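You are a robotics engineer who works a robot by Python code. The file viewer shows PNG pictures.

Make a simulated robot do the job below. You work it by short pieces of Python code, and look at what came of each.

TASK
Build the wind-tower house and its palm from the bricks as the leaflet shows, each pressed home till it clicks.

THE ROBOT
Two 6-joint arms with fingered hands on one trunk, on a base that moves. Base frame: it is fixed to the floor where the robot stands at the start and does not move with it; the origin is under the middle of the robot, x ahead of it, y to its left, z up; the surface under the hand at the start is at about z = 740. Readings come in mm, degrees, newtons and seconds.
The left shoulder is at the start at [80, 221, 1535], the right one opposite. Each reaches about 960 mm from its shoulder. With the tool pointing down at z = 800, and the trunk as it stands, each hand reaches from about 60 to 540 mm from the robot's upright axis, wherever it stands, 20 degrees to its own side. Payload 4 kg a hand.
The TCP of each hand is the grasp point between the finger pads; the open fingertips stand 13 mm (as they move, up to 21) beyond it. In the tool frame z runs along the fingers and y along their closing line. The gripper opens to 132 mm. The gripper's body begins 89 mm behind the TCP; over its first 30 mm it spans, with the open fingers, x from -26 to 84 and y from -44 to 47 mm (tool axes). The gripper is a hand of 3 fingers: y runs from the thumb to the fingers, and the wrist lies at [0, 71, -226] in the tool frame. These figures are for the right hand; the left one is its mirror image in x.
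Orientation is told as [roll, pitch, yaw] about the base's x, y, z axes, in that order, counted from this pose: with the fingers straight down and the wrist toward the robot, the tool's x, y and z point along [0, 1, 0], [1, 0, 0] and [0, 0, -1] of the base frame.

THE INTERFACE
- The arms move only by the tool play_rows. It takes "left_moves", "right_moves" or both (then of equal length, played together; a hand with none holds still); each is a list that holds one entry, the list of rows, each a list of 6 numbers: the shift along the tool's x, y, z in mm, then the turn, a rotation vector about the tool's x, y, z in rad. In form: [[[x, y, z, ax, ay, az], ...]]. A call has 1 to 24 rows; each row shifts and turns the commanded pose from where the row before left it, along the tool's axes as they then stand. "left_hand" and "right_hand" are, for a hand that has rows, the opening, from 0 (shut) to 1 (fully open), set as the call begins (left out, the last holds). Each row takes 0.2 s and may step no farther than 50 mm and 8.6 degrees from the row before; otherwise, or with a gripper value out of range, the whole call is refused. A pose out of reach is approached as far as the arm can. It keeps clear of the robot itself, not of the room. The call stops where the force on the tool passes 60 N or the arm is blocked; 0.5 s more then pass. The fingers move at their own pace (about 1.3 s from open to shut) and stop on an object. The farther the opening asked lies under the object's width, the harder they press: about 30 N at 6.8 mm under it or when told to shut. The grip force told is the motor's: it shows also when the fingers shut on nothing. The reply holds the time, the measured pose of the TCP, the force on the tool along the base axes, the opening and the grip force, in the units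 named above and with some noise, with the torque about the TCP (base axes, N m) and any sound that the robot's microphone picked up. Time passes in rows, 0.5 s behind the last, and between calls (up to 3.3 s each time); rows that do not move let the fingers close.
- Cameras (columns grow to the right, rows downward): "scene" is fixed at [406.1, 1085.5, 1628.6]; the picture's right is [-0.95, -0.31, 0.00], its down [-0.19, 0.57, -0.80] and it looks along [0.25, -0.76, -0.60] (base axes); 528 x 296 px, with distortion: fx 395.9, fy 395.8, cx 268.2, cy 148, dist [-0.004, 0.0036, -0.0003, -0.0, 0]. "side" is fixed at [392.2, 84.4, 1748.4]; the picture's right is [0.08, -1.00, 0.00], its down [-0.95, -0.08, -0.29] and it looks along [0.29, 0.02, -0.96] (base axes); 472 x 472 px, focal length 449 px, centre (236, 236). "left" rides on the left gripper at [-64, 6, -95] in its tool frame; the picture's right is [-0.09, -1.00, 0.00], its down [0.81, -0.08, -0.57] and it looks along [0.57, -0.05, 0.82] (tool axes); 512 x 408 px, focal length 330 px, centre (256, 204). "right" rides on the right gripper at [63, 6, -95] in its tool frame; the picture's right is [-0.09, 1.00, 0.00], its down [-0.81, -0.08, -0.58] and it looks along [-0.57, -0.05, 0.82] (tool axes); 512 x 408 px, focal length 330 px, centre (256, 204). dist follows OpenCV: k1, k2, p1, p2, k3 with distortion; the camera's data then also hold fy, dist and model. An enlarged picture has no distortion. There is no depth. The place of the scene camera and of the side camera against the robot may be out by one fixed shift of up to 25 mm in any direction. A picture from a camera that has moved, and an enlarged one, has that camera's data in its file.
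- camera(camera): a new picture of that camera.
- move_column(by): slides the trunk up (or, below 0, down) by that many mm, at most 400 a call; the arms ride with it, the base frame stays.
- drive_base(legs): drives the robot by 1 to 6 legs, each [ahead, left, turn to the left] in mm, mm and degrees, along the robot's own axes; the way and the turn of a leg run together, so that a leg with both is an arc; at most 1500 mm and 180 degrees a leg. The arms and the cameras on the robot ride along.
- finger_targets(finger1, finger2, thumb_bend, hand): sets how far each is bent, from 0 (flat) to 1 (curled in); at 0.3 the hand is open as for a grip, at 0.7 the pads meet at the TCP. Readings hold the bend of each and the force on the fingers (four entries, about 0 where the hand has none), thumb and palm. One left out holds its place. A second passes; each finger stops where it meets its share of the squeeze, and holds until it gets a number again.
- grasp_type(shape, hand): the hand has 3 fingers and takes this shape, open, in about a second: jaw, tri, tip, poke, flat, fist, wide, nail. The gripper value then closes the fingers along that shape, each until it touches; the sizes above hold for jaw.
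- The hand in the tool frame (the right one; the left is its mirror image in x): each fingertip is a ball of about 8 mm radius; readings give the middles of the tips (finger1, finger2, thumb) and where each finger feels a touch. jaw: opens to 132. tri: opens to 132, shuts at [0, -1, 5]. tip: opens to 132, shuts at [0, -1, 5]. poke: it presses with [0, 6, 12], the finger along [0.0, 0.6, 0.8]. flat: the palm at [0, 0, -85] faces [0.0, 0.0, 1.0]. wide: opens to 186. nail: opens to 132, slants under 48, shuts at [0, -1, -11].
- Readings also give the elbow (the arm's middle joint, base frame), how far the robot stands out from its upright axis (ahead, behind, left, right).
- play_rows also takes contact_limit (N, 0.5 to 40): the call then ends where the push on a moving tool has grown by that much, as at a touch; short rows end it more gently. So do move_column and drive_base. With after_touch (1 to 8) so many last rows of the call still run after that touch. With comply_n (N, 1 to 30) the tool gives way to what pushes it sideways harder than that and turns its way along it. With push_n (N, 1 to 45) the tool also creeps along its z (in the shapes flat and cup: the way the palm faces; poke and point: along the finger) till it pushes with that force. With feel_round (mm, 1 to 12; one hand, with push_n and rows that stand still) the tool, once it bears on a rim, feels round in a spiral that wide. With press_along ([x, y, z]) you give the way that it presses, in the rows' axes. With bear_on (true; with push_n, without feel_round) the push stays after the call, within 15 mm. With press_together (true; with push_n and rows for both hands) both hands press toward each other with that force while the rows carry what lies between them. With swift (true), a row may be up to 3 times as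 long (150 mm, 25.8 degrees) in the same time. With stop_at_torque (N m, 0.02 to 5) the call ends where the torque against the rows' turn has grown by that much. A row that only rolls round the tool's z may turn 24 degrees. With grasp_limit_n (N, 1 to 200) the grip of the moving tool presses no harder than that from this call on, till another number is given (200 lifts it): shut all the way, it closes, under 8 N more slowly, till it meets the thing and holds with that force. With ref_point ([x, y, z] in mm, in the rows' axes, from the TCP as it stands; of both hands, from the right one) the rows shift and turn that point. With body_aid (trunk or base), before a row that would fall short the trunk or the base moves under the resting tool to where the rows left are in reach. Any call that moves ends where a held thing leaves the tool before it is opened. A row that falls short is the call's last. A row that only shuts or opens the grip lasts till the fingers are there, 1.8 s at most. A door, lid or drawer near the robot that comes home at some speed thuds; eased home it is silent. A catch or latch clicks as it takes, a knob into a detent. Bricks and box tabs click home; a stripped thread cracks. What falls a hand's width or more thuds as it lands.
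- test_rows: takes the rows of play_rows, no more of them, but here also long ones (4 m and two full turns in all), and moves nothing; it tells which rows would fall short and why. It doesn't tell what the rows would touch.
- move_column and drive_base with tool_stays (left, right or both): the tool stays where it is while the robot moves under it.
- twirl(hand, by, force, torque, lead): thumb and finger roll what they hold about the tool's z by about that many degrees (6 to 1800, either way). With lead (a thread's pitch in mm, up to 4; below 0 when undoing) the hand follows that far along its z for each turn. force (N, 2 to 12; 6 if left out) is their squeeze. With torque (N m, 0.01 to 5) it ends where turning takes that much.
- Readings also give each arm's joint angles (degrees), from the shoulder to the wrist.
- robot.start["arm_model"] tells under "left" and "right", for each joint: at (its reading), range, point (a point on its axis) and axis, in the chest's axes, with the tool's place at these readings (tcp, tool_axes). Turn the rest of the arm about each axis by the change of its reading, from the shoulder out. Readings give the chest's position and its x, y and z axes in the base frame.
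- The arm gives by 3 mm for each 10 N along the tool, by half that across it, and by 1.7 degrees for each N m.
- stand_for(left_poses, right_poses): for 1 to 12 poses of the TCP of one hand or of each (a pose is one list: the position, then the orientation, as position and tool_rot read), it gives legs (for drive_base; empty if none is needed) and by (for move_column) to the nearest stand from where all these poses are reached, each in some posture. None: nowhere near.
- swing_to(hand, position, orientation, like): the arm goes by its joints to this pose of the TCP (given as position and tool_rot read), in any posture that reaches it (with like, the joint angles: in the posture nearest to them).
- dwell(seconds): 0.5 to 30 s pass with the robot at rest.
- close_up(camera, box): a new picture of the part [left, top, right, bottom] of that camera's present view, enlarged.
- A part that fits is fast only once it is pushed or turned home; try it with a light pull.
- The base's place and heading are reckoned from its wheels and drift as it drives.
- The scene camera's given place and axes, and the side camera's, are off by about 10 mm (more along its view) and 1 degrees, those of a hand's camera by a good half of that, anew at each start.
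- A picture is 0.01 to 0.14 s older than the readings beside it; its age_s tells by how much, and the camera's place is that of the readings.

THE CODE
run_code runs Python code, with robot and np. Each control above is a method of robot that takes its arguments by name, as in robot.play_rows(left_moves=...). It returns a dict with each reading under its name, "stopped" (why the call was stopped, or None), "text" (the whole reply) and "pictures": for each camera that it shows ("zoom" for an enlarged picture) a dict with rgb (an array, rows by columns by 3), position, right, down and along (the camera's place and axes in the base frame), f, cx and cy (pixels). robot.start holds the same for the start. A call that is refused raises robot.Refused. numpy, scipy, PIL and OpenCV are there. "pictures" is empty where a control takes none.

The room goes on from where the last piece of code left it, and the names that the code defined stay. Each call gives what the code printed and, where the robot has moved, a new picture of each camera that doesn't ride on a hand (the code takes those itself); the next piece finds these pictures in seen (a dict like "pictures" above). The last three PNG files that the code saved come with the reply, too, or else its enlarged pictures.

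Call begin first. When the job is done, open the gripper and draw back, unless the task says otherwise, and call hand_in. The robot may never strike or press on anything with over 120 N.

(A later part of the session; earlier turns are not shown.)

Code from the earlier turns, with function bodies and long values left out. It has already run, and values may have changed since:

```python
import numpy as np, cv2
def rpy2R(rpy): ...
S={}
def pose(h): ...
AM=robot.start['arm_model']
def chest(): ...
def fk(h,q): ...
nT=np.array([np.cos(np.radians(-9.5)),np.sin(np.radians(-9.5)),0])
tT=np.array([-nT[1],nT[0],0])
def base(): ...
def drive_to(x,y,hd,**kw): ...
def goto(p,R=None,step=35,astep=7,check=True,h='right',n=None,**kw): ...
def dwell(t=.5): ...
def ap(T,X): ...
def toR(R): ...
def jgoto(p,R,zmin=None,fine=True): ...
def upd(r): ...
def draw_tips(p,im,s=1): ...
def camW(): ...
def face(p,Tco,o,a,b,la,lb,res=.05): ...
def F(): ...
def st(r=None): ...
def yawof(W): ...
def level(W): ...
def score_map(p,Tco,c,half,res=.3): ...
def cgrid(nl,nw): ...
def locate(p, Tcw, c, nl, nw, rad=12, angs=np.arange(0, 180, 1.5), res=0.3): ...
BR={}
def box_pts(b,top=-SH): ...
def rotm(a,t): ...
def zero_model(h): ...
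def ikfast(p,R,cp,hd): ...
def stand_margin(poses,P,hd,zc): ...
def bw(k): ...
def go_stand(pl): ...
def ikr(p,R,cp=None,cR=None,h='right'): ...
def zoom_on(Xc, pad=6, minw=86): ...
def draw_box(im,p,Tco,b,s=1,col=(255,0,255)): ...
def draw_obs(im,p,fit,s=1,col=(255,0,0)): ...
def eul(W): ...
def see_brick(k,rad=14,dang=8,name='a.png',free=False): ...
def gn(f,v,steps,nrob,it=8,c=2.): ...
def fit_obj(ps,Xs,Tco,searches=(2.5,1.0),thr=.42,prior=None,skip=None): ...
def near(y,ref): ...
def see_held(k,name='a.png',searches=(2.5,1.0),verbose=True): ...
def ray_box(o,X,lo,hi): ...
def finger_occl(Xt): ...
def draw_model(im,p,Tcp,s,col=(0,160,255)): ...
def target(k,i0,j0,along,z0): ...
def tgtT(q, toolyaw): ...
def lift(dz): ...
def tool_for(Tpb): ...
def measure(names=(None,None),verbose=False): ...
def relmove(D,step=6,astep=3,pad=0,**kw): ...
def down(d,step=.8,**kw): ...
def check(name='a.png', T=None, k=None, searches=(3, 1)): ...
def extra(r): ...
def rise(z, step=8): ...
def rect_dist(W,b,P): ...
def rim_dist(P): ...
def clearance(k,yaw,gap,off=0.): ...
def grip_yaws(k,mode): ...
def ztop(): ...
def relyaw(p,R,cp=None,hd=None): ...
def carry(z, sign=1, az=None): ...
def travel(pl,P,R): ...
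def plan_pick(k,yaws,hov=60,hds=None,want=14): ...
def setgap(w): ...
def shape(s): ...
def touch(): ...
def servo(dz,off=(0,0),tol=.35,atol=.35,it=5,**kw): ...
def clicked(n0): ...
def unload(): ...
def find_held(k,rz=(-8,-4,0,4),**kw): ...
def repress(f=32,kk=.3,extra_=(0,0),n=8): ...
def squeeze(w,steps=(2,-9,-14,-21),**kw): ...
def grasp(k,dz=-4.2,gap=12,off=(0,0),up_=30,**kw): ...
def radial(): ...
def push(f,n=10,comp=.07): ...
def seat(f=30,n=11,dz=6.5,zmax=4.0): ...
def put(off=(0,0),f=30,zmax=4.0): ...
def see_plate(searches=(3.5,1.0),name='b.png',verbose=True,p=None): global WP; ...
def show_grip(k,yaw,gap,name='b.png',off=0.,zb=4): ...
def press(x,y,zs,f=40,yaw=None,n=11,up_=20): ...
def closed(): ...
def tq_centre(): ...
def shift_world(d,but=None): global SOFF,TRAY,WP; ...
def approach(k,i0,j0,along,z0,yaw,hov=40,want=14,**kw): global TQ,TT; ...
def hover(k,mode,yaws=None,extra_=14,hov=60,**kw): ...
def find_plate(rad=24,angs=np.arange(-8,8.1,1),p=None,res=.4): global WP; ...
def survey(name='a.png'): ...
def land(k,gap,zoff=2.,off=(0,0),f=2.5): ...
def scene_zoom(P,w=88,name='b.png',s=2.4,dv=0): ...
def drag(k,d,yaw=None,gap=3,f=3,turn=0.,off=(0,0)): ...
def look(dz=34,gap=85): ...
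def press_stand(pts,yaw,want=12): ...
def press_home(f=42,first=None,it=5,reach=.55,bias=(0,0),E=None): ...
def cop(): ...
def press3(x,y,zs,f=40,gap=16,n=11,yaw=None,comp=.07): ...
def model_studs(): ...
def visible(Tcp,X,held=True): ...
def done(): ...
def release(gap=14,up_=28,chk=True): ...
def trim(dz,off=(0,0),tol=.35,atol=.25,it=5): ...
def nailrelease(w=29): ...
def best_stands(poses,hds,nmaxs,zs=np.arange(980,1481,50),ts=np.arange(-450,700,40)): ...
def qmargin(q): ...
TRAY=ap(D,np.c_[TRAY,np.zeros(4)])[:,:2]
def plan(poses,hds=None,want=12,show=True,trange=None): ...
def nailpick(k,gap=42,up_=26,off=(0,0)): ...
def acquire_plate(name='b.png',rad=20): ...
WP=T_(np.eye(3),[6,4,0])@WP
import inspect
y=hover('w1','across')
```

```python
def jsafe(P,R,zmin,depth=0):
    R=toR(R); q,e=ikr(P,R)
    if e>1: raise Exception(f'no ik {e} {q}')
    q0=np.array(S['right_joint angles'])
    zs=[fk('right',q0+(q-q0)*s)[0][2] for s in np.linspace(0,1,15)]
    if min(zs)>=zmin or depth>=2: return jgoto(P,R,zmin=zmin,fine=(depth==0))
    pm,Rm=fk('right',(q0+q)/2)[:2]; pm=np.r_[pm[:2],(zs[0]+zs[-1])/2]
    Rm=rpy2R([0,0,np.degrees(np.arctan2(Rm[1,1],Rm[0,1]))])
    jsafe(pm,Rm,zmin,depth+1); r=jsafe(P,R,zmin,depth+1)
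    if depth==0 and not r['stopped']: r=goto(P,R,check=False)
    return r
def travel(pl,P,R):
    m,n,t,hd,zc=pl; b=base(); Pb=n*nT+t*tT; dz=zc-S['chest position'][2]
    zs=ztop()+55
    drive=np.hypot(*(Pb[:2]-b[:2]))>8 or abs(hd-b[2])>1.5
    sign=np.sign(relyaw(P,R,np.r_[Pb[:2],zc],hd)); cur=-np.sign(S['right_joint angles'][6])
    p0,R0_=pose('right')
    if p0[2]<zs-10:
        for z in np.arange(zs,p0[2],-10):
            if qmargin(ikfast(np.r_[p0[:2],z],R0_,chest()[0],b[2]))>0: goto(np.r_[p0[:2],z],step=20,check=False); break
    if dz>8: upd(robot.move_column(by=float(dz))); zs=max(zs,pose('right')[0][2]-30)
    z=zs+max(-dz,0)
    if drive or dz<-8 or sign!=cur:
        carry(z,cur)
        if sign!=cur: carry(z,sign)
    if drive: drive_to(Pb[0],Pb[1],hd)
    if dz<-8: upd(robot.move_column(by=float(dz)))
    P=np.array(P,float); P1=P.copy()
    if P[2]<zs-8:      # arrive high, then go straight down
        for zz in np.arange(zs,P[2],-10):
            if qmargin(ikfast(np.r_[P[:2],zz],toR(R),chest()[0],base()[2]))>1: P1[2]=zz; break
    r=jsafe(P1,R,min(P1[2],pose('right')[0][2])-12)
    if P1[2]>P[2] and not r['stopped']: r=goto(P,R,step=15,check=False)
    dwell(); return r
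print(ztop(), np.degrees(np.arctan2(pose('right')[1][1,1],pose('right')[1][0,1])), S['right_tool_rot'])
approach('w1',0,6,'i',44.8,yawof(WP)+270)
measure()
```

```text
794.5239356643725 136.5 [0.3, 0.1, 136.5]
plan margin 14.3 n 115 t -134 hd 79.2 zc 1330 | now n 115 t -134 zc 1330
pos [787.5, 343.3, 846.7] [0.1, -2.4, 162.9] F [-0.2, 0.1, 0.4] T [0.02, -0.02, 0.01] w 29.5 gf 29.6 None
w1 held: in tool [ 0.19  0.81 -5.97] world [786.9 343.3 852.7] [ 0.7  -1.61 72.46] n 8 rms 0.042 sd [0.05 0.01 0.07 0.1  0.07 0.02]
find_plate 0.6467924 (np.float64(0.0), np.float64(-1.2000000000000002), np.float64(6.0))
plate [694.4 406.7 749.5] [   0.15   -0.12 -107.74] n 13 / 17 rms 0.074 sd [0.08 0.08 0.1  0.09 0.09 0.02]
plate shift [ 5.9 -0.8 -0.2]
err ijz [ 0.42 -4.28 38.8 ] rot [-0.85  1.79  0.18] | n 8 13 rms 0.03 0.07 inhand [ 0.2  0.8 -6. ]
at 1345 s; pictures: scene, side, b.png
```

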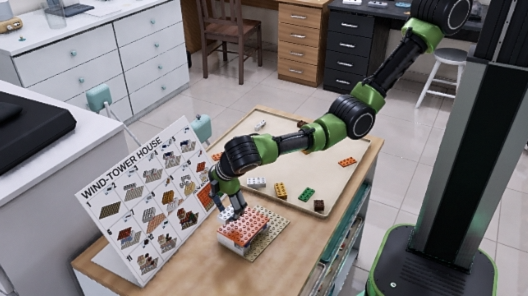

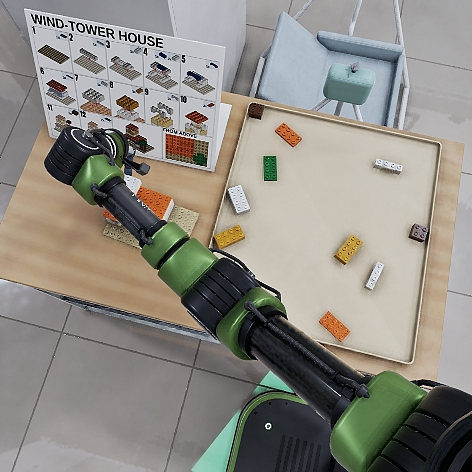

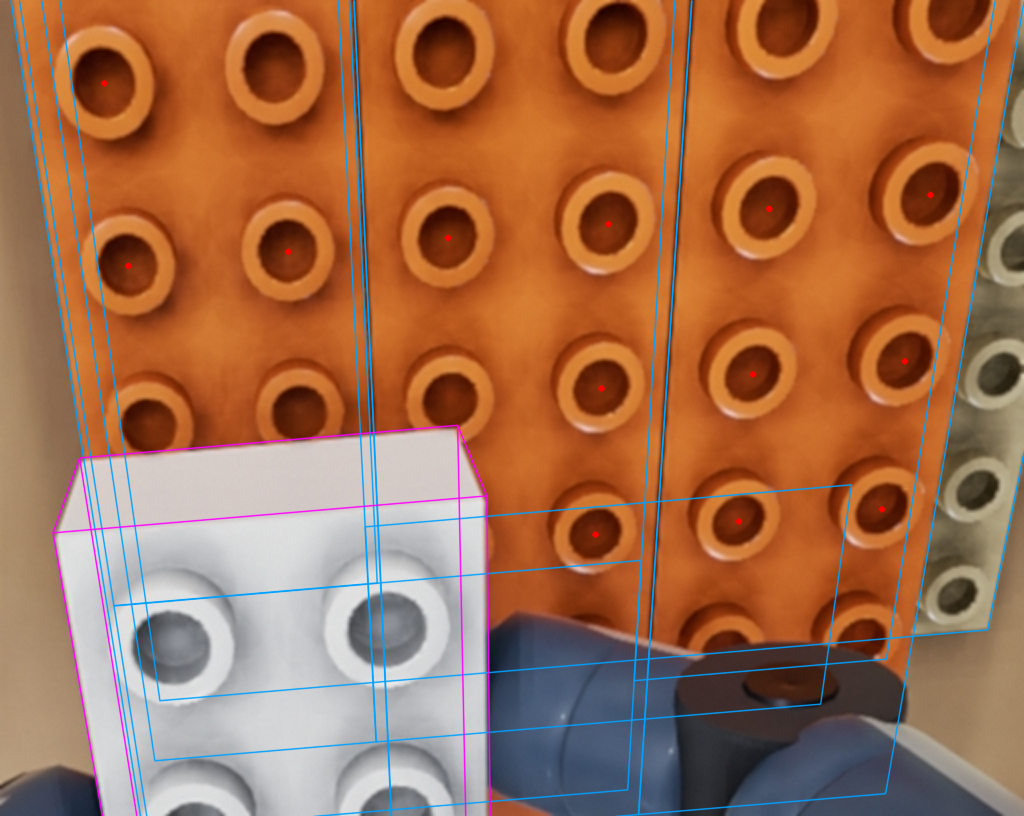

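```python
ok=put(f=28)
```

```text
err ijz [ 0.42 -4.28 38.81] rot [-0.84  1.79  0.18] | n 8 13 rms 0.03 0.07 inhand [ 0.2  0.8 -6. ]
err ijz [-0.22  0.13 14.52] rot [-0.05 -0.07  0.16] | n 8 16 rms 0.04 0.04 inhand [ 0.2  0.8 -5.9]
err ijz [-0.2   0.14 14.56] rot [-0.04 -0.04  0.16] | n 8 14 rms 0.04 0.07 inhand [ 0.2  0.8 -5.9]
err ijz [0.1  0.85 6.26] rot [-0.07 -0.15 -0.3 ] | n 8 14 rms 0.03 0.06 inhand [ 0.2  0.8 -6. ]
err ijz [ 0.3  -0.5   7.89] rot [-0.05 -0.12  0.15] | n 8 15 rms 0.03 0.07 inhand [ 0.2  0.8 -5.9]
err ijz [0.53 0.05 6.56] rot [ 0.12 -0.01  0.15] | n 8 15 rms 0.04 0.06 inhand [ 0.2  0.8 -5.9]
err ijz [-0.51  0.53  5.4 ] rot [ 0.22 -0.01 -0.28] | n 8 14 rms 0.04 0.07 inhand [ 0.2  0.8 -5.9]
err ijz [-0.47 -0.04  6.75] rot [-0.11  0.35  0.15] | n 8 14 rms 0.03 0.06 inhand [ 0.2  0.8 -5.9]
err ijz [ 0.66 -0.39  5.9 ] rot [-0.27 -0.29  0.14] | n 8 13 rms 0.03 0.05 inhand [ 0.2  0.8 -6. ]
err ijz [-0.17  0.17  3.41] rot [-0.32  0.06 -0.02] | n 8 13 rms 0.02 0.08 inhand [ 0.2  0.6 -6. ]
pos [789.0, 343.4, 807.4] [1.6, -1.6, 162.7] F [1.2, -2.9, 27.7] T [0.02, 0.12, 0.0] w 31.2 gf 30.1 None
err ijz [-0.41  0.05  0.8 ] rot [-0.05 -0.81  0.01] | n 8 13 rms 0.04 0.09 inhand [ 0.1  0.9 -7.7]
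NO CLICK
at 1356 s; pictures: scene, side, b.png
```

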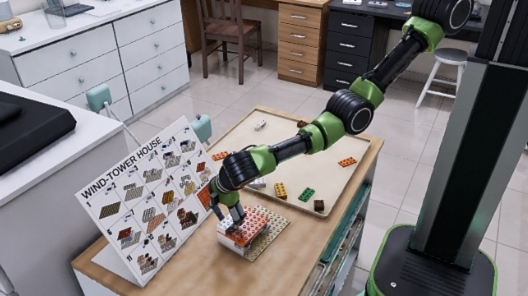

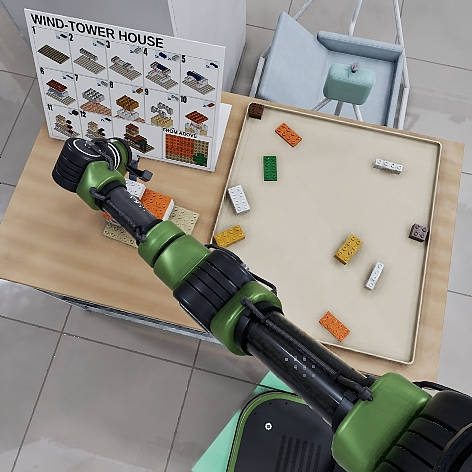

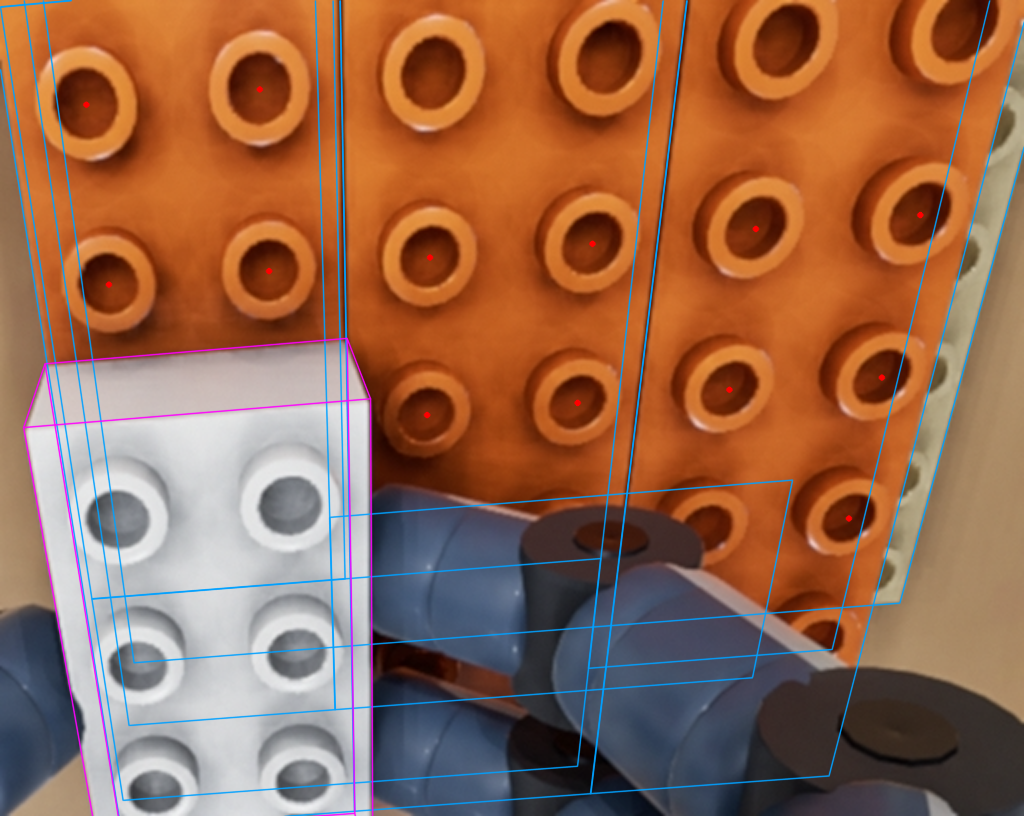

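```python
release(gap=14)
x,y,z=tq_centre(); press_stand([(x,y,z)],yawof(WP)+180)
def look(dz=50,gap=85):
    x,y,z=tq_centre(); setgap(gap); P=ap(WP,[x,y,z+dz]); R=pose('right')[1]
    goto(P+R[:,0]*6,S['right_tool_rot'][2],step=15,check=False)
    find_plate(rad=14,angs=np.arange(-4,4.1,1)); return check()
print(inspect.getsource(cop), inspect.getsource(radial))
```

```text
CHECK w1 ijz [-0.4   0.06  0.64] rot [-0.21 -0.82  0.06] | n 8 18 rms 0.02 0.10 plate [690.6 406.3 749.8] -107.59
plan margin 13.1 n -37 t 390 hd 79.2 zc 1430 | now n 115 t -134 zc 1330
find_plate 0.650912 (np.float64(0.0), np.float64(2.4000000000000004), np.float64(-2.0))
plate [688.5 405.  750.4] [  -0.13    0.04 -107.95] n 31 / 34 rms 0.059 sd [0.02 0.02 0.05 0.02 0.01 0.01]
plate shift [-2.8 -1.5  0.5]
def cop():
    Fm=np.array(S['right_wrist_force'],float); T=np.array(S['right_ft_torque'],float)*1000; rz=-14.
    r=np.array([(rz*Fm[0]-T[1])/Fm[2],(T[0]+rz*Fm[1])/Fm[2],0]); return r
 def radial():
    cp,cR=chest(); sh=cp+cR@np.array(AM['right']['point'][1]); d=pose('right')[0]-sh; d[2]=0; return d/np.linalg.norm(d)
at 1379 s; pictures: scene, side, a.png
```

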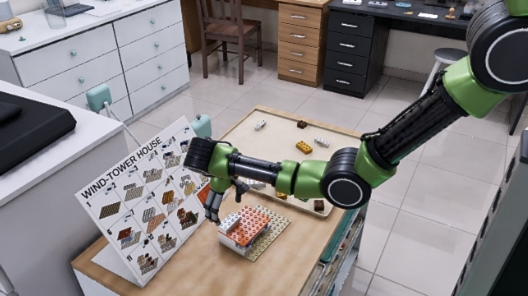

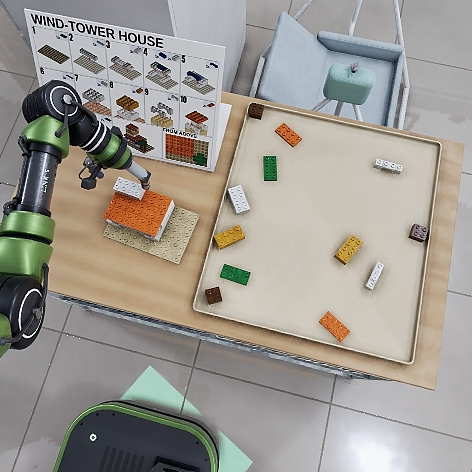

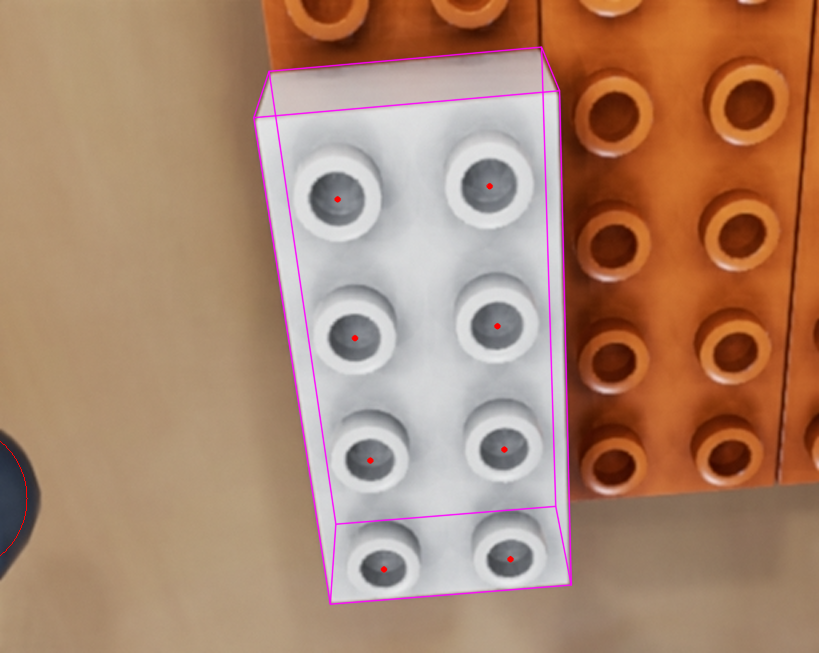

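```python
h=press3(x+3,y+.5,z,34,gap=16); print(h); look()
```

```text
>> heard: click
press 35 112.5 z 831.6 -> 820.5 F [-1.6, -1.2, 27.1] CoP ij [-3.4  0.1] [[11.9, 4.1, 0.5], [-12.6, 3.6, -0.5], [0.0, -8.1, 0.4]] None
['heard: click']
find_plate 0.67431015 (np.float64(0.0), np.float64(-1.6), np.float64(0.0))
CHECK w1 ijz [-0.03 -0.02 -0.05] rot [ 0.45 -0.12 -0.01] | n 8 39 rms 0.02 0.06 plate [686.8 407.4 750.7] -107.85
at 1393 s; pictures: scene, side, a.png
```

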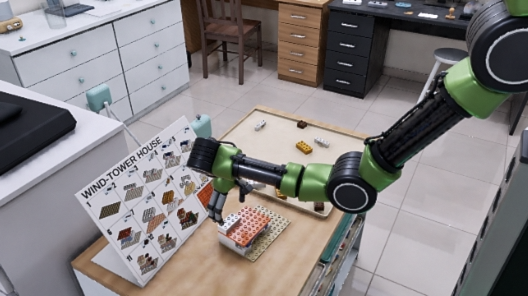

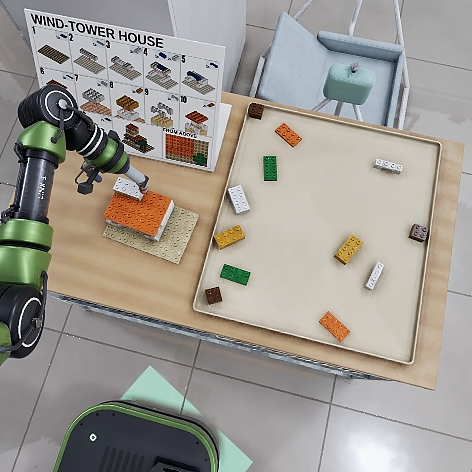

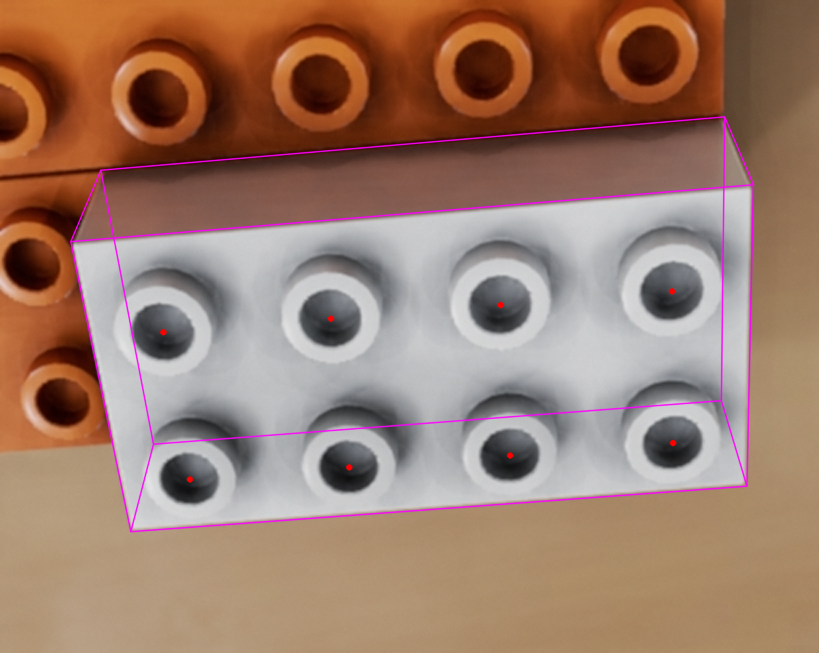

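```python
done()
for k in ('w2','yelA','yelB','archA','archB','or4A','or4B','grA','grB','brownA','brownB','brownC'):
    b=BR[k]; W=bw(k)
    print(k,W[:3,3].round(0),round(yawof(W)),'n,t',round(W[:3,3]@nT),round(W[:3,3]@tT),[(round(y),round(clearance(k,y,16*b['nw']+12)[0]),clearance(k,y,16*b['nw']+12)[1]) for y in grip_yaws(k,'across')],[(round(y),round(clearance(k,y,16*b['nl']+12)[0]),clearance(k,y,16*b['nl']+12)[1]) for y in grip_yaws(k,'ends')])
print(TRAY,nT,tT)
```

```text
placed ['w8', 'w4', 'w6', 'w5', 'blue', 'w3', 'barch', 'or8C', 'or8B', 'or8A', 'w1']
w2 [783.  89. 768.] 27 n,t 758 217 [(-63, 0, 'rim'), (117, -7, 'rim')] [(27, -11, 'rim'), (207, -1, 'rim')]
yelA [690. 101. 768.] 121 n,t 664 213 [(31, -2, 'rim'), (211, 7, 'rim')] [(-59, -10, 'rim'), (121, -17, 'rim')]
yelB [ 689. -173.  768.] 145 n,t 708 -57 [(55, 30, 'archB'), (235, 28, 'archB')] [(-35, 53, 'archB'), (145, 58, 'archB')]
archA [ 909. -262.  768.] 79 n,t 940 -108 [(-11, 59, 'rim'), (169, 59, 'rim')] [(79, 59, 'rim'), (259, 58, 'rim')]
archB [ 633. -233.  768.] 157 n,t 663 -125 [(67, 32, 'yelB'), (247, 35, 'yelB')] [(-23, 35, 'yelB'), (157, 46, 'yelB')]
or4A [973. -15. 755.] 51 n,t 963 146 [(-39, 19, 'rim'), (141, 25, 'rim')] [(51, 17, 'rim'), (231, 27, 'rim')]
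or4B [ 513. -150.  755.] 52 n,t 531 -64 [(-38, 0, 'rim'), (142, -6, 'rim')] [(52, 3, 'rim'), (232, -8, 'rim')]
grA [877.  22. 755.] 6 n,t 861 167 [(-84, 45, 'or4A'), (96, 47, 'rim')] [(6, 32, 'or4A'), (186, 41, 'or4A')]
grB [605.  79. 755.] 78 n,t 583 177 [(-12, 17, 'brownC'), (168, 7, 'brownC')] [(78, 13, 'rim'), (258, 14, 'rim')]
brownA [1029.   70.  768.] 82 n,t 1003 239 [(-8, -23, 'rim'), (172, -23, 'rim')] [(82, -19, 'rim'), (262, -19, 'rim')]
brownB [ 745. -332.  768.] 73 n,t 790 -204 [(-17, -3, 'rim'), (163, 6, 'rim')] [(73, -16, 'rim'), (253, -18, 'rim')]
brownC [551. 121. 768.] 19 n,t 524 210 [(-71, -2, 'rim'), (109, -7, 'rim')] [(19, 1, 'rim'), (199, -4, 'rim')]
[[1047.75235046   87.5477544 ]
 [ 983.29944232 -386.16455329]
 [ 455.84004661 -316.13728736]
 [ 518.73808577  159.50079252]] [ 0.9862856  -0.16504761  0.        ] [0.16504761 0.9862856  0.        ]
at 1393 s; pictures: none, as the robot has not moved
```

```python
y=hover('w2','across',yaws=[117,150,170])
print(y)
drag('w2',(-tT*95-nT*0)[:2],yaw=y,turn=0)
print([(round(yy),clearance('w2',yy,76)) for yy in grip_yaws('w2','ends')])
```

```text
yaw 117 margin 14.4 n -38 t 270 hd 78.7 zc 1427
 yaw 150 margin 15.7 n -38 t 110 hd 78.7 zc 1427
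 yaw 170 margin 14.0 n 65 t -50 hd 78.7 zc 1427
pos [783.1, 88.8, 828.8] [0.1, 0.2, 116.8] F [0.5, -0.2, 0.2] T [0.0, -0.01, 0.0] w 84.2 gf 0.0 
w2 seen [786.6  92.3 767.2] [ 0.05 -0.08 22.92] n 8 rms 0.032 score 0.59
drift [ 3.3  3.  -0.5] SOFF [ -3.2 -32.6   0. ]
117
pos [786.7, 94.2, 784.0] [-0.3, -0.2, 117.3] F [-0.7, 0.5, 0.4] T [0.0, 0.0, 0.0] w 2.7 gf 0.0 stopped in row 9 (right hand): the force on the tool changed by as much as was asked; the commanded pose now lies on the row's line, as far along as the tool got
pos [772.8, 6.3, 780.4] [-0.3, -0.3, 117.3] F [0.2, 0.7, 2.5] T [0.04, 0.02, 0.0] w 4.1 gf 0.1 None
pos [770.8, -1.6, 779.7] [-0.3, -0.3, 117.3] F [-0.6, 1.0, 4.2] T [0.03, 0.06, -0.03] w 2.5 gf 0.0 None
w2 seen [759.    4.6 768.3] [ 0.01 -0.03 26.01] n 6 rms 0.023 score 0.48
[(26, (34.5986951616959, 'grA')), (206, (38.720437934435154, 'grA'))]
at 1420 s; pictures: scene, side, a.png
```

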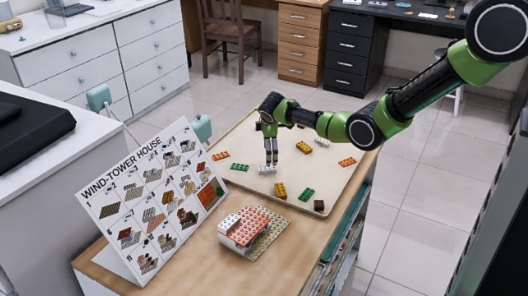

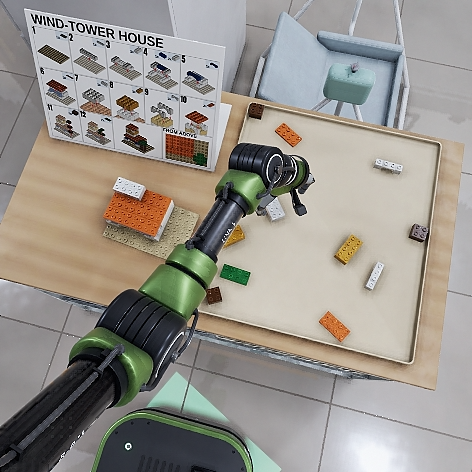

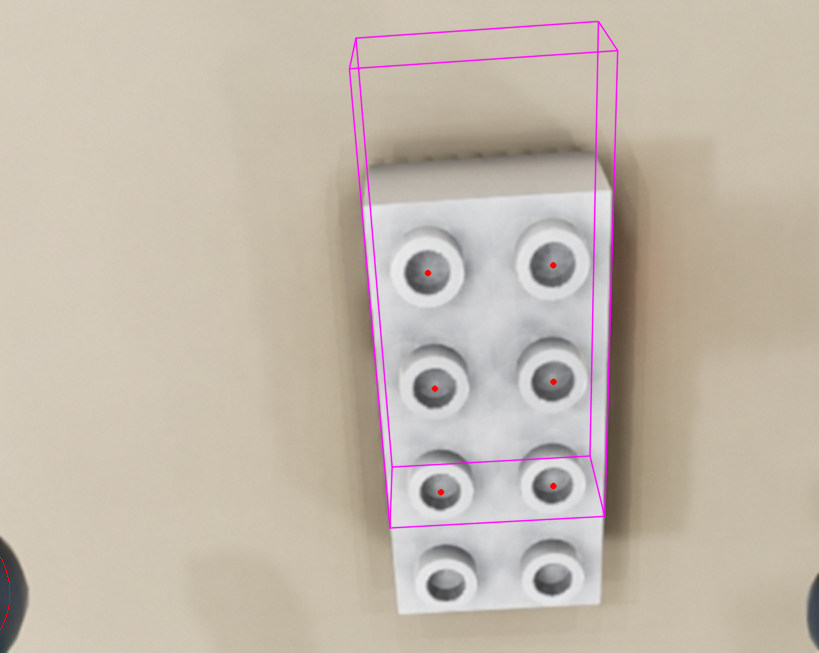

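```python
see_brick('w2',rad=22,dang=6,name='b.png')
y=hover('yelA','ends',yaws=[121])
drag('yelA',(-tT*95)[:2],yaw=y,turn=0)
see_brick('yelA',rad=24,dang=10)
print([(round(yy),clearance('yelA',yy,76)) for yy in grip_yaws('yelA','ends')],[(round(yy),clearance('w2',yy,76)) for yy in grip_yaws('w2','ends')])
```

```text
w2 seen [773.4  11.6 768.2] [-0.   -0.07 25.99] n 8 rms 0.027 score 0.63
 yaw 121 margin 13.3 n -37 t 275 hd 78.3 zc 1428
pos [694.0, 103.5, 826.8] [-0.3, 0.4, 120.9] F [0.0, -0.5, -0.9] T [-0.03, -0.01, -0.04] w 86.5 gf 0.1 
yelA seen [694.4 109.9 767.6] [  0.01  -0.01 118.74] n 8 rms 0.024 score 0.70
drift [ 1.1  6.1 -0.1] SOFF [ -2.  -26.5   0. ]
pos [694.1, 110.5, 782.1] [0.1, -0.2, 120.9] F [-0.4, 0.1, 0.1] T [-0.01, 0.0, 0.01] w 3.3 gf 0.0 stopped in row 10 (right hand): the force on the tool changed by as much as was asked; the commanded pose now lies on the row's line, as far along as the tool got
pos [680.9, 31.6, 779.6] [-0.1, -0.3, 120.8] F [0.3, 0.4, 0.7] T [0.03, -0.01, -0.02] w 3.7 gf 0.0 None
pos [681.9, 31.3, 779.0] [0.0, -0.3, 120.8] F [-0.8, 0.5, -0.2] T [-0.03, 0.02, -0.02] w 4.5 gf 0.0 None
yelA seen [685.8  24.1 768.4] [ -0.    0.  135.7] n 3 rms 0.014 score 0.27
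yelA seen [685.6  46.8 768.2] [ -0.01  -0.03 135.71] n 8 rms 0.019 score 0.71
[(-44, (3.93240638595025, 'w2')), (136, (11.456987617722241, 'w2'))] [(26, (19.529247569736413, 'grA')), (206, (16.177594168494238, 'yelA'))]
at 1442 s; pictures: scene, side, b.png, a.png
```

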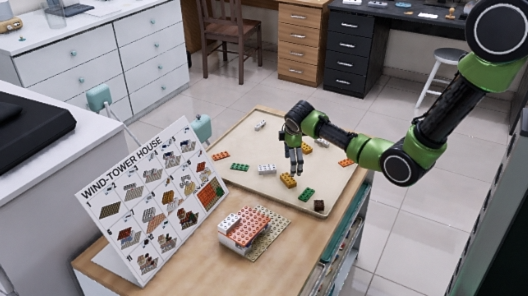

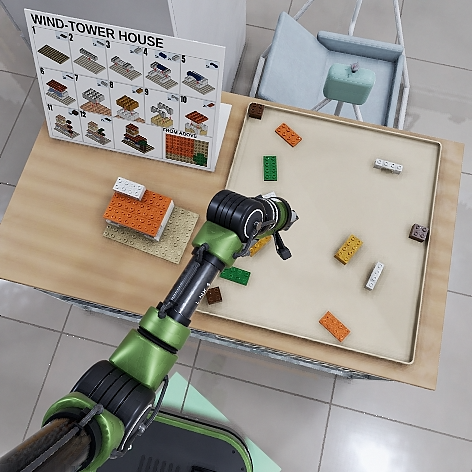

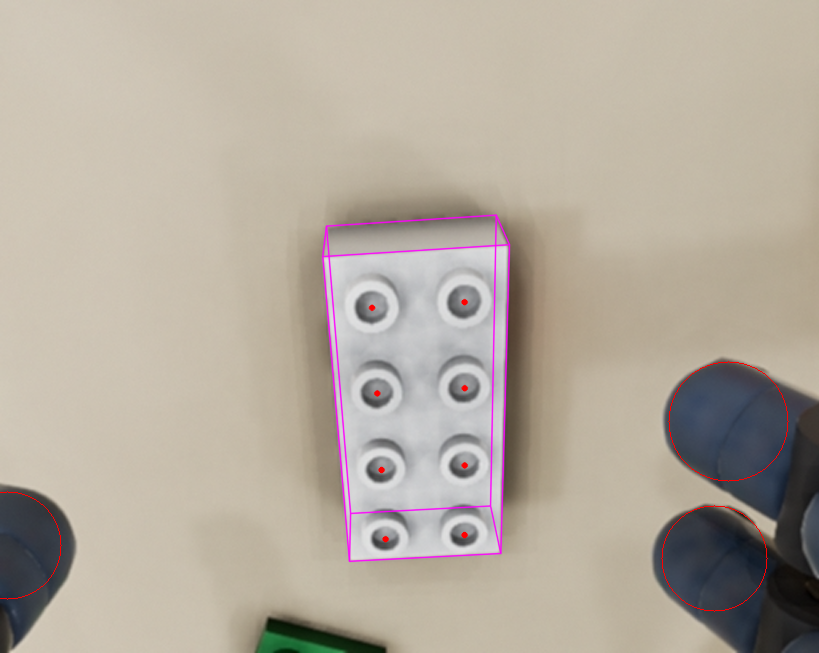

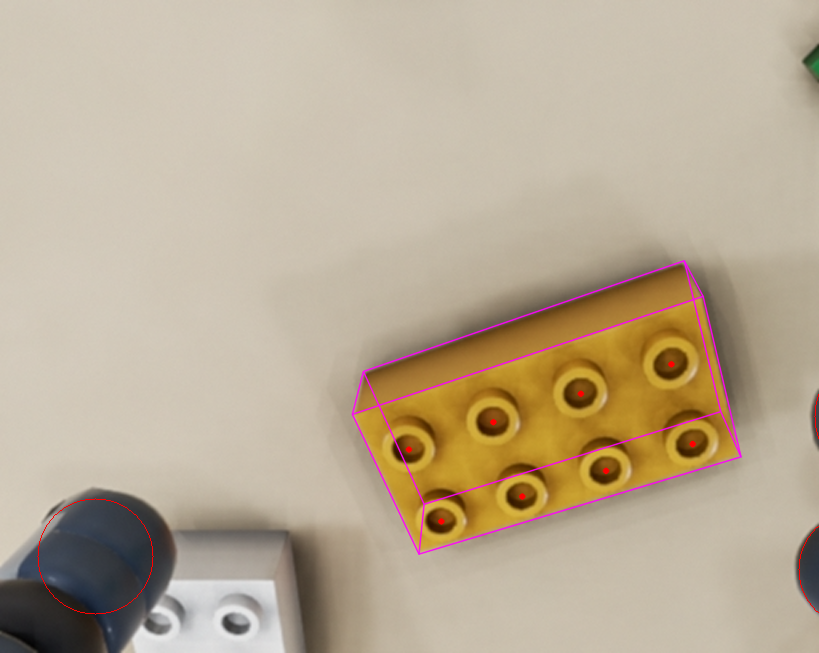

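```python
y=hover('w2','ends'); print(y,clearance('w2',y,76))
```

```text
yaw 26 margin 4.2 n 123 t 230 hd 78.3 zc 1480
 yaw 206 margin 15.2 n -36 t 110 hd 78.3 zc 1428
Traceback (most recent call last):
  File "code141", line 1, in <module>
    y=hover('w2','ends'); print(y,clearance('w2',y,76))
  File "code83", line 32, in hover
    travel(pl,bw(k)[:3,3]+[0,0,hov],y)
    ~~~~~~^^^^^^^^^^^^^^^^^^^^^^^^^^^^
  File "code134", line 25, in travel
    if sign!=cur: carry(z,sign)
                  ~~~~~^^^^^^^^
  File "code58", line 13, in carry
    raise Exception('no carry pose')
Exception: no carry pose
at 1445 s; pictures: scene, side
```

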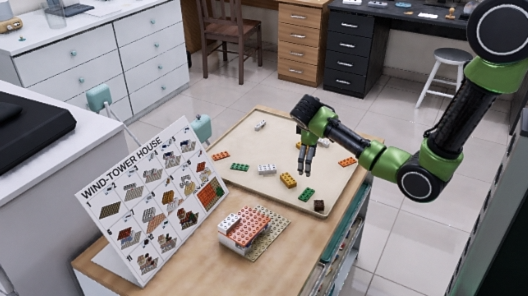

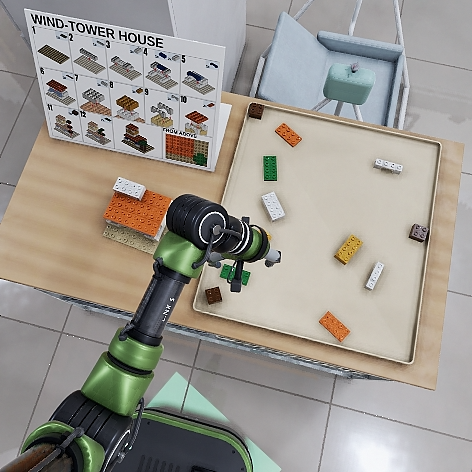

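```python
st(); print(S['right_joint angles'],base(),chest()[0])
cp,cR=chest(); sh=cp+cR@np.array(AM['right']['point'][1]); p=pose('right')[0]
az=np.degrees(np.arctan2(p[1]-sh[1],p[0]-sh[0])); print(sh,az)
for rad in (440,500,560,620,680):
    P=np.r_[sh[:2]+rad*np.array([np.cos(np.radians(az)),np.sin(np.radians(az))]),p[2]]
    print(rad,[(ry,round(qmargin(ikfast(P,rpy2R([0,0,az+ry]),cp,base()[2])))) for ry in (-170,-155,-140,-120,-90,90,120,140,155,170)])
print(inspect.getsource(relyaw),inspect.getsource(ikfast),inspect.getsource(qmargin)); print(AM['right']['range'])
```

```text
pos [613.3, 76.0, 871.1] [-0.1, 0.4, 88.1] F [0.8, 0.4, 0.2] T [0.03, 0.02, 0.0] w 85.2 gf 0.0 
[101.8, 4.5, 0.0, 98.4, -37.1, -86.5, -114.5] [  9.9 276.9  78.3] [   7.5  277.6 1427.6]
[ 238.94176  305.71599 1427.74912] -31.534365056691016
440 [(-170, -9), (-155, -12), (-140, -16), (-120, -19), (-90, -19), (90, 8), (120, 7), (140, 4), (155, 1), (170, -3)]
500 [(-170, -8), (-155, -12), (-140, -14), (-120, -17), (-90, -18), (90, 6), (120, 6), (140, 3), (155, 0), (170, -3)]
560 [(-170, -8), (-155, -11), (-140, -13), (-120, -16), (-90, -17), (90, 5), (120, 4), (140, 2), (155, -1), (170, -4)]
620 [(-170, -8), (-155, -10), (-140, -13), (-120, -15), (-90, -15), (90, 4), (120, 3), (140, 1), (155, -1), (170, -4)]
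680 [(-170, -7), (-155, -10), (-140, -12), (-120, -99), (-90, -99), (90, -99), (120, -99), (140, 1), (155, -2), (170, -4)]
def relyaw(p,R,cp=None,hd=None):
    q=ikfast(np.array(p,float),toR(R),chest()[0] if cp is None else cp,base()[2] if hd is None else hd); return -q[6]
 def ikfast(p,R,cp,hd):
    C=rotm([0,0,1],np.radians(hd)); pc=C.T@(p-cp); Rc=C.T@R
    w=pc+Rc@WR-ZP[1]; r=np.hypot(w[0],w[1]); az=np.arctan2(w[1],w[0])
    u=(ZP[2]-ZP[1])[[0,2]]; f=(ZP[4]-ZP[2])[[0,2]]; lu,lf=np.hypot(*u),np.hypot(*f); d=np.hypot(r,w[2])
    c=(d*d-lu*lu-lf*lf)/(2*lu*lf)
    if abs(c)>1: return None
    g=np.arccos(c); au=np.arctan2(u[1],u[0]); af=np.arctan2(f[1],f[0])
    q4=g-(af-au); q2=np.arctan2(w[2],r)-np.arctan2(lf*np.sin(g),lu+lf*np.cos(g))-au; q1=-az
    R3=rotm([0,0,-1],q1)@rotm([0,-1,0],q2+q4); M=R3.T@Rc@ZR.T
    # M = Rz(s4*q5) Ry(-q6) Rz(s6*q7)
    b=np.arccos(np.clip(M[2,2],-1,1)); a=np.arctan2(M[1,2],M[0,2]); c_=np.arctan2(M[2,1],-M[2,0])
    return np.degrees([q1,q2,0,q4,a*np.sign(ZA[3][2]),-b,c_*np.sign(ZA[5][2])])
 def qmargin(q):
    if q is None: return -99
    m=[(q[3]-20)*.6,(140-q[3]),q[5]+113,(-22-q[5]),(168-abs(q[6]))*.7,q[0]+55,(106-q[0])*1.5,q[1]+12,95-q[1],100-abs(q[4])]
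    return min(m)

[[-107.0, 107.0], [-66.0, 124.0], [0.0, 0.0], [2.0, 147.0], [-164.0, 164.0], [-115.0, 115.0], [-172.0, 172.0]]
at 1445 s; pictures: none, as the robot has not moved
```

```python
def carry(z,sign=1,az=None):
    cp,cR=chest(); sh=cp+cR@np.array(AM['right']['point'][1]); p=pose('right')[0]
    az0=np.degrees(np.arctan2(p[1]-sh[1],p[0]-sh[0])) if az is None else az+base()[2]
    for da in (0,8,16,24,32,-8,-16):
      az=az0+da
      for rad in (440,470,500,530,560):
        for ry in (120,140,155):
            P=np.r_[sh[:2]+rad*np.array([np.cos(np.radians(az)),np.sin(np.radians(az))]),z]; R=rpy2R([0,0,az+sign*ry])
            if qmargin(ikfast(P,R,cp,base()[2]))>3: return jgoto(P,R,fine=False,zmin=min(z,p[2])-30)
    raise Exception('no carry pose')
y=hover('w2','ends'); print(y,clearance('w2',y,76))
```

```text
yaw 26 margin 4.2 n 123 t 230 hd 78.3 zc 1480
 yaw 206 margin 15.2 n -36 t 110 hd 78.3 zc 1428
pos [776.1, 17.1, 828.7] [0.4, 0.2, -154.4] F [0.2, -0.1, -0.5] T [0.0, 0.01, -0.01] w 85.2 gf 0.1 
w2 seen [773.8   9.9 767.8] [ 0.01 -0.03 25.91] n 8 rms 0.021 score 0.66
drift [-0.7 -7.7 -0.5] SOFF [ -2.8 -34.2   0. ]
205.99444964452258 (16.17759416849418, 'yelA')
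at 1470 s; pictures: scene, side, a.png
```

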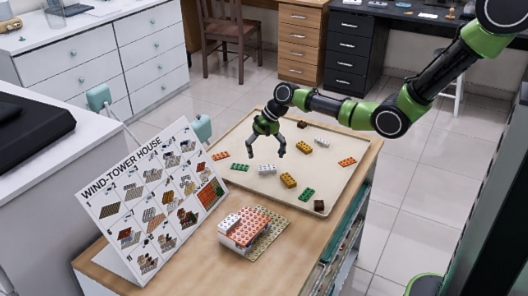

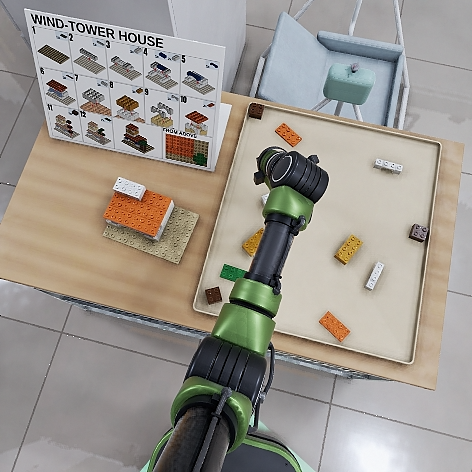

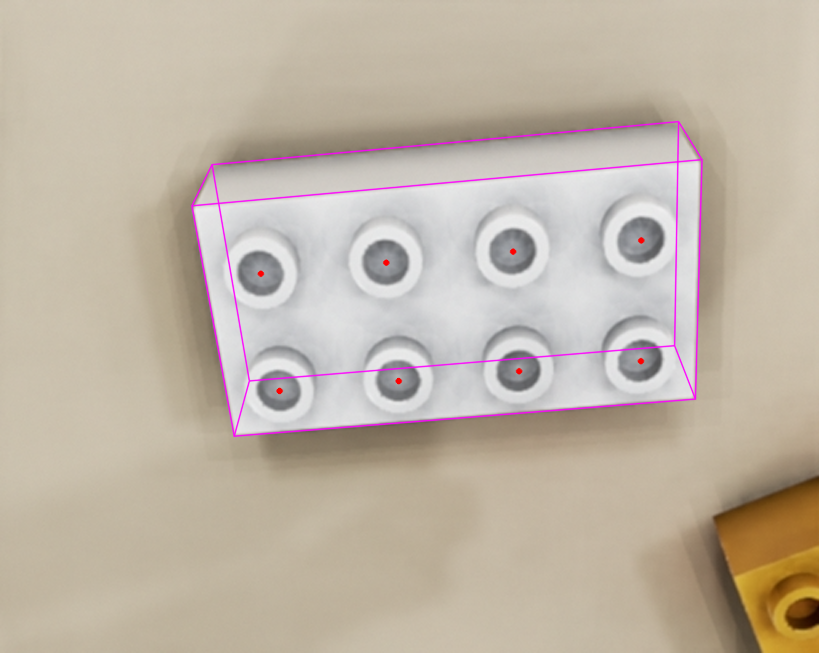

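```python
grasp('w2',dz=-4.2,gap=12,off=(1.5,0),steps=(2,-9,-14,-21))
approach('w2',0,4,'i',44.8,yawof(WP)+180)
measure()
```

```text
w2 seen [773.7   9.6 768.2] [ 0.25  0.01 25.92] n 8 rms 0.054 score 0.69
w2 seen [773.    9.1 767.7] [ 0.25 -0.03 25.92] n 8 rms 0.050 score 0.67
w2 seen [773.7   8.6 768.5] [ 0.16  0.   25.97] n 8 rms 0.032 score 0.67
before closing [-2.2  0.4 -3.5]
  ask 66 w 65.8 gf 0.0 Fz -0.1 [[11.8, 41.2, 4.9], [-11.7, 40.4, 5.0], [-0.3, -42.6, 3.9]]
  ask 55 w 58.1 gf 14.3 Fz 0.2 [[12.7, 38.2, 5.2], [-12.3, 38.0, 4.6], [0.5, -37.3, 4.1]]
  ask 50 w 57.2 gf 30.5 Fz -0.3 [[12.5, 36.6, 5.8], [-12.3, 36.5, 5.0], [-0.2, -37.1, 3.0]]
  ask 43 w 57.2 gf 30.4 Fz -0.5 [[12.5, 36.6, 5.8], [-12.3, 36.5, 5.0], [-0.2, -37.1, 3.0]]
w2 held: in tool [-1.65  0.84 -4.17] world [773.2   8.4 769.1] [ 0.38 -0.87 25.87] n 8 rms 0.031 sd [0.01 0.03 0.04 0.09 0.07 0.04]
pos [775.1, 8.7, 792.9] [0.4, -0.2, -154.3] F [0.2, -0.6, -0.1] T [0.01, -0.03, -0.02] w 57.2 gf 29.8 None
w2 held: in tool [-1.64  0.86 -4.18] world [773.6   9.8 797.1] [ 0.19 -0.86 25.49] n 8 rms 0.041 sd [0.01 0.03 0.04 0.09 0.07 0.04]
plan margin 15.1 n -39 t 350 hd 78.4 zc 1480 | now n -39 t 111 zc 1428
pos [753.4, 354.0, 850.0] [0.5, -1.2, 72.2] F [-0.2, 0.0, -0.8] T [0.0, 0.01, 0.0] w 57.6 gf 30.5 None
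w2 held: in tool [-1.67 -0.21 -4.15] world [754.9 353.2 854.1] [   0.37    1.08 -107.95] n 8 rms 0.046 sd [0.01 0.03 0.04 0.09 0.07 0.04]
find_plate 0.6320476 (np.float64(0.0), np.float64(7.2), np.float64(-0.8))
plate [687.7 402.1 750.5] [  -0.12    0.03 -108.09] n 45 / 46 rms 0.084 sd [0.01 0.01 0.03 0.01 0.01 0.  ]
plate shift [-3.4 -6.7 -0.2]
err ijz [-6.41 -1.05 39.83] rot [0.5  1.06 0.14] | n 8 45 rms 0.05 0.09 inhand [-1.7 -0.2 -4.1]
at 1510 s; pictures: scene, side, a.png, b.png
```

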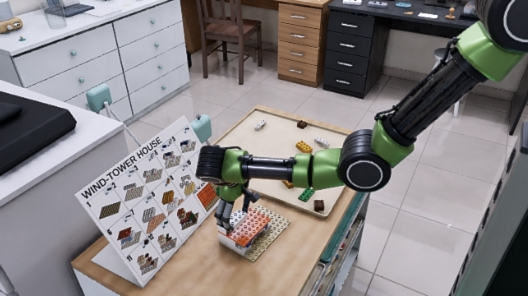

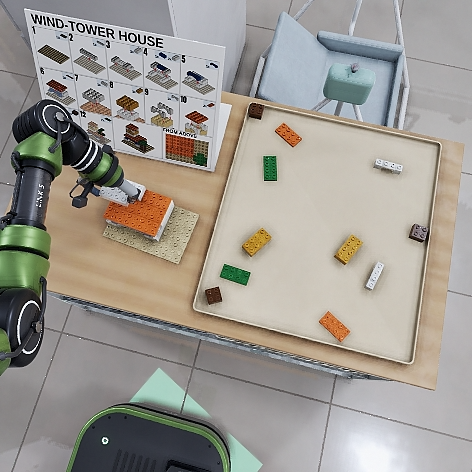

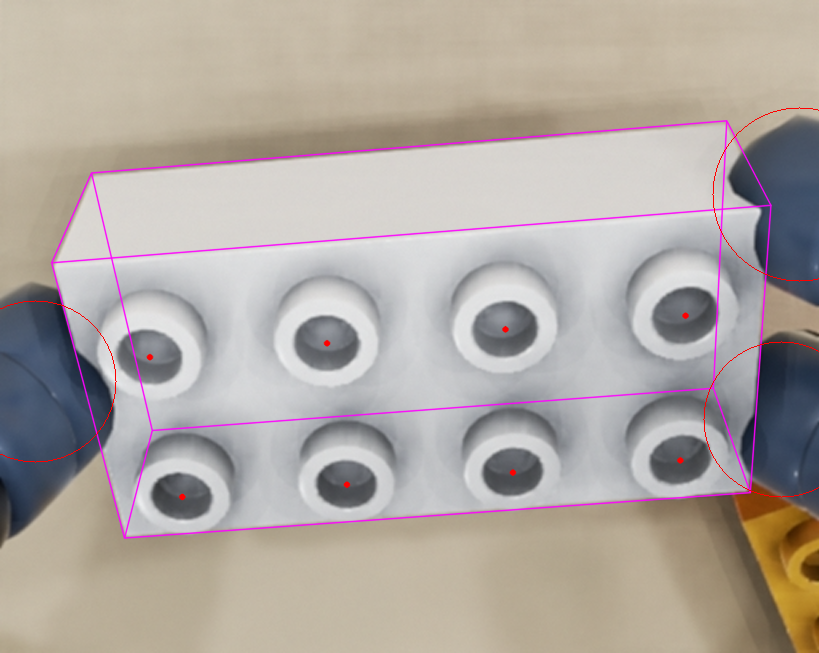

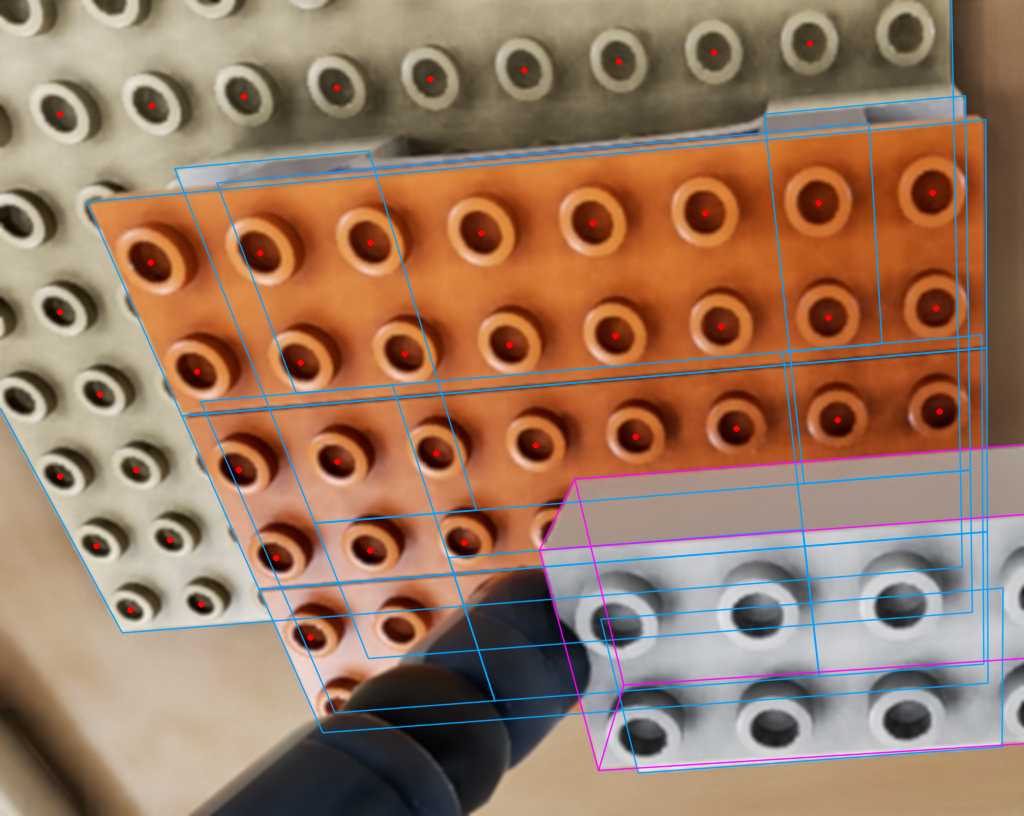

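```python
ok=put(off=(0,-2),f=29)
```

```text
err ijz [-6.42 -1.04 39.83] rot [0.49 1.05 0.14] | n 8 45 rms 0.05 0.08 inhand [-1.7 -0.2 -4.1]
err ijz [-0.04 -1.93 28.14] rot [-0.2  -0.03  0.16] | n 8 39 rms 0.04 0.07 inhand [-1.7 -0.2 -4.1]
err ijz [-0.05 -1.93 28.16] rot [-0.19 -0.03  0.16] | n 8 39 rms 0.04 0.06 inhand [-1.7 -0.2 -4.1]
err ijz [ 0.07 -1.68  6.19] rot [ 0.12  0.1  -0.34] | n 8 41 rms 0.04 0.10 inhand [-1.7 -0.2 -4.1]
err ijz [ 0.07 -1.68  6.21] rot [ 0.13  0.11 -0.34] | n 8 44 rms 0.04 0.10 inhand [-1.7 -0.2 -4.1]
err ijz [-0.4  -0.81  6.  ] rot [0.09 0.07 0.07] | n 8 42 rms 0.04 0.11 inhand [-1.7 -0.2 -4.1]
err ijz [-0.11  0.18  7.19] rot [-0.27 -0.23  0.16] | n 8 39 rms 0.04 0.08 inhand [-1.7 -0.2 -4.1]
err ijz [-0.1   0.31  3.17] rot [ 0.1  -0.2   0.03] | n 8 40 rms 0.05 0.10 inhand [-1.6 -0.3 -4.3]
pos [753.1, 348.0, 808.1] [0.8, 0.1, 72.1] F [-2.1, -2.8, 27.1] T [-0.01, 0.02, -0.08] w 57.9 gf 30.1 None
err ijz [-0.12  0.01  0.06] rot [ 0.81 -0.31  0.  ] | n 8 37 rms 0.04 0.11 inhand [-1.6  0.4 -6. ]
NO CLICK
at 1519 s; pictures: scene, side, b.png
```

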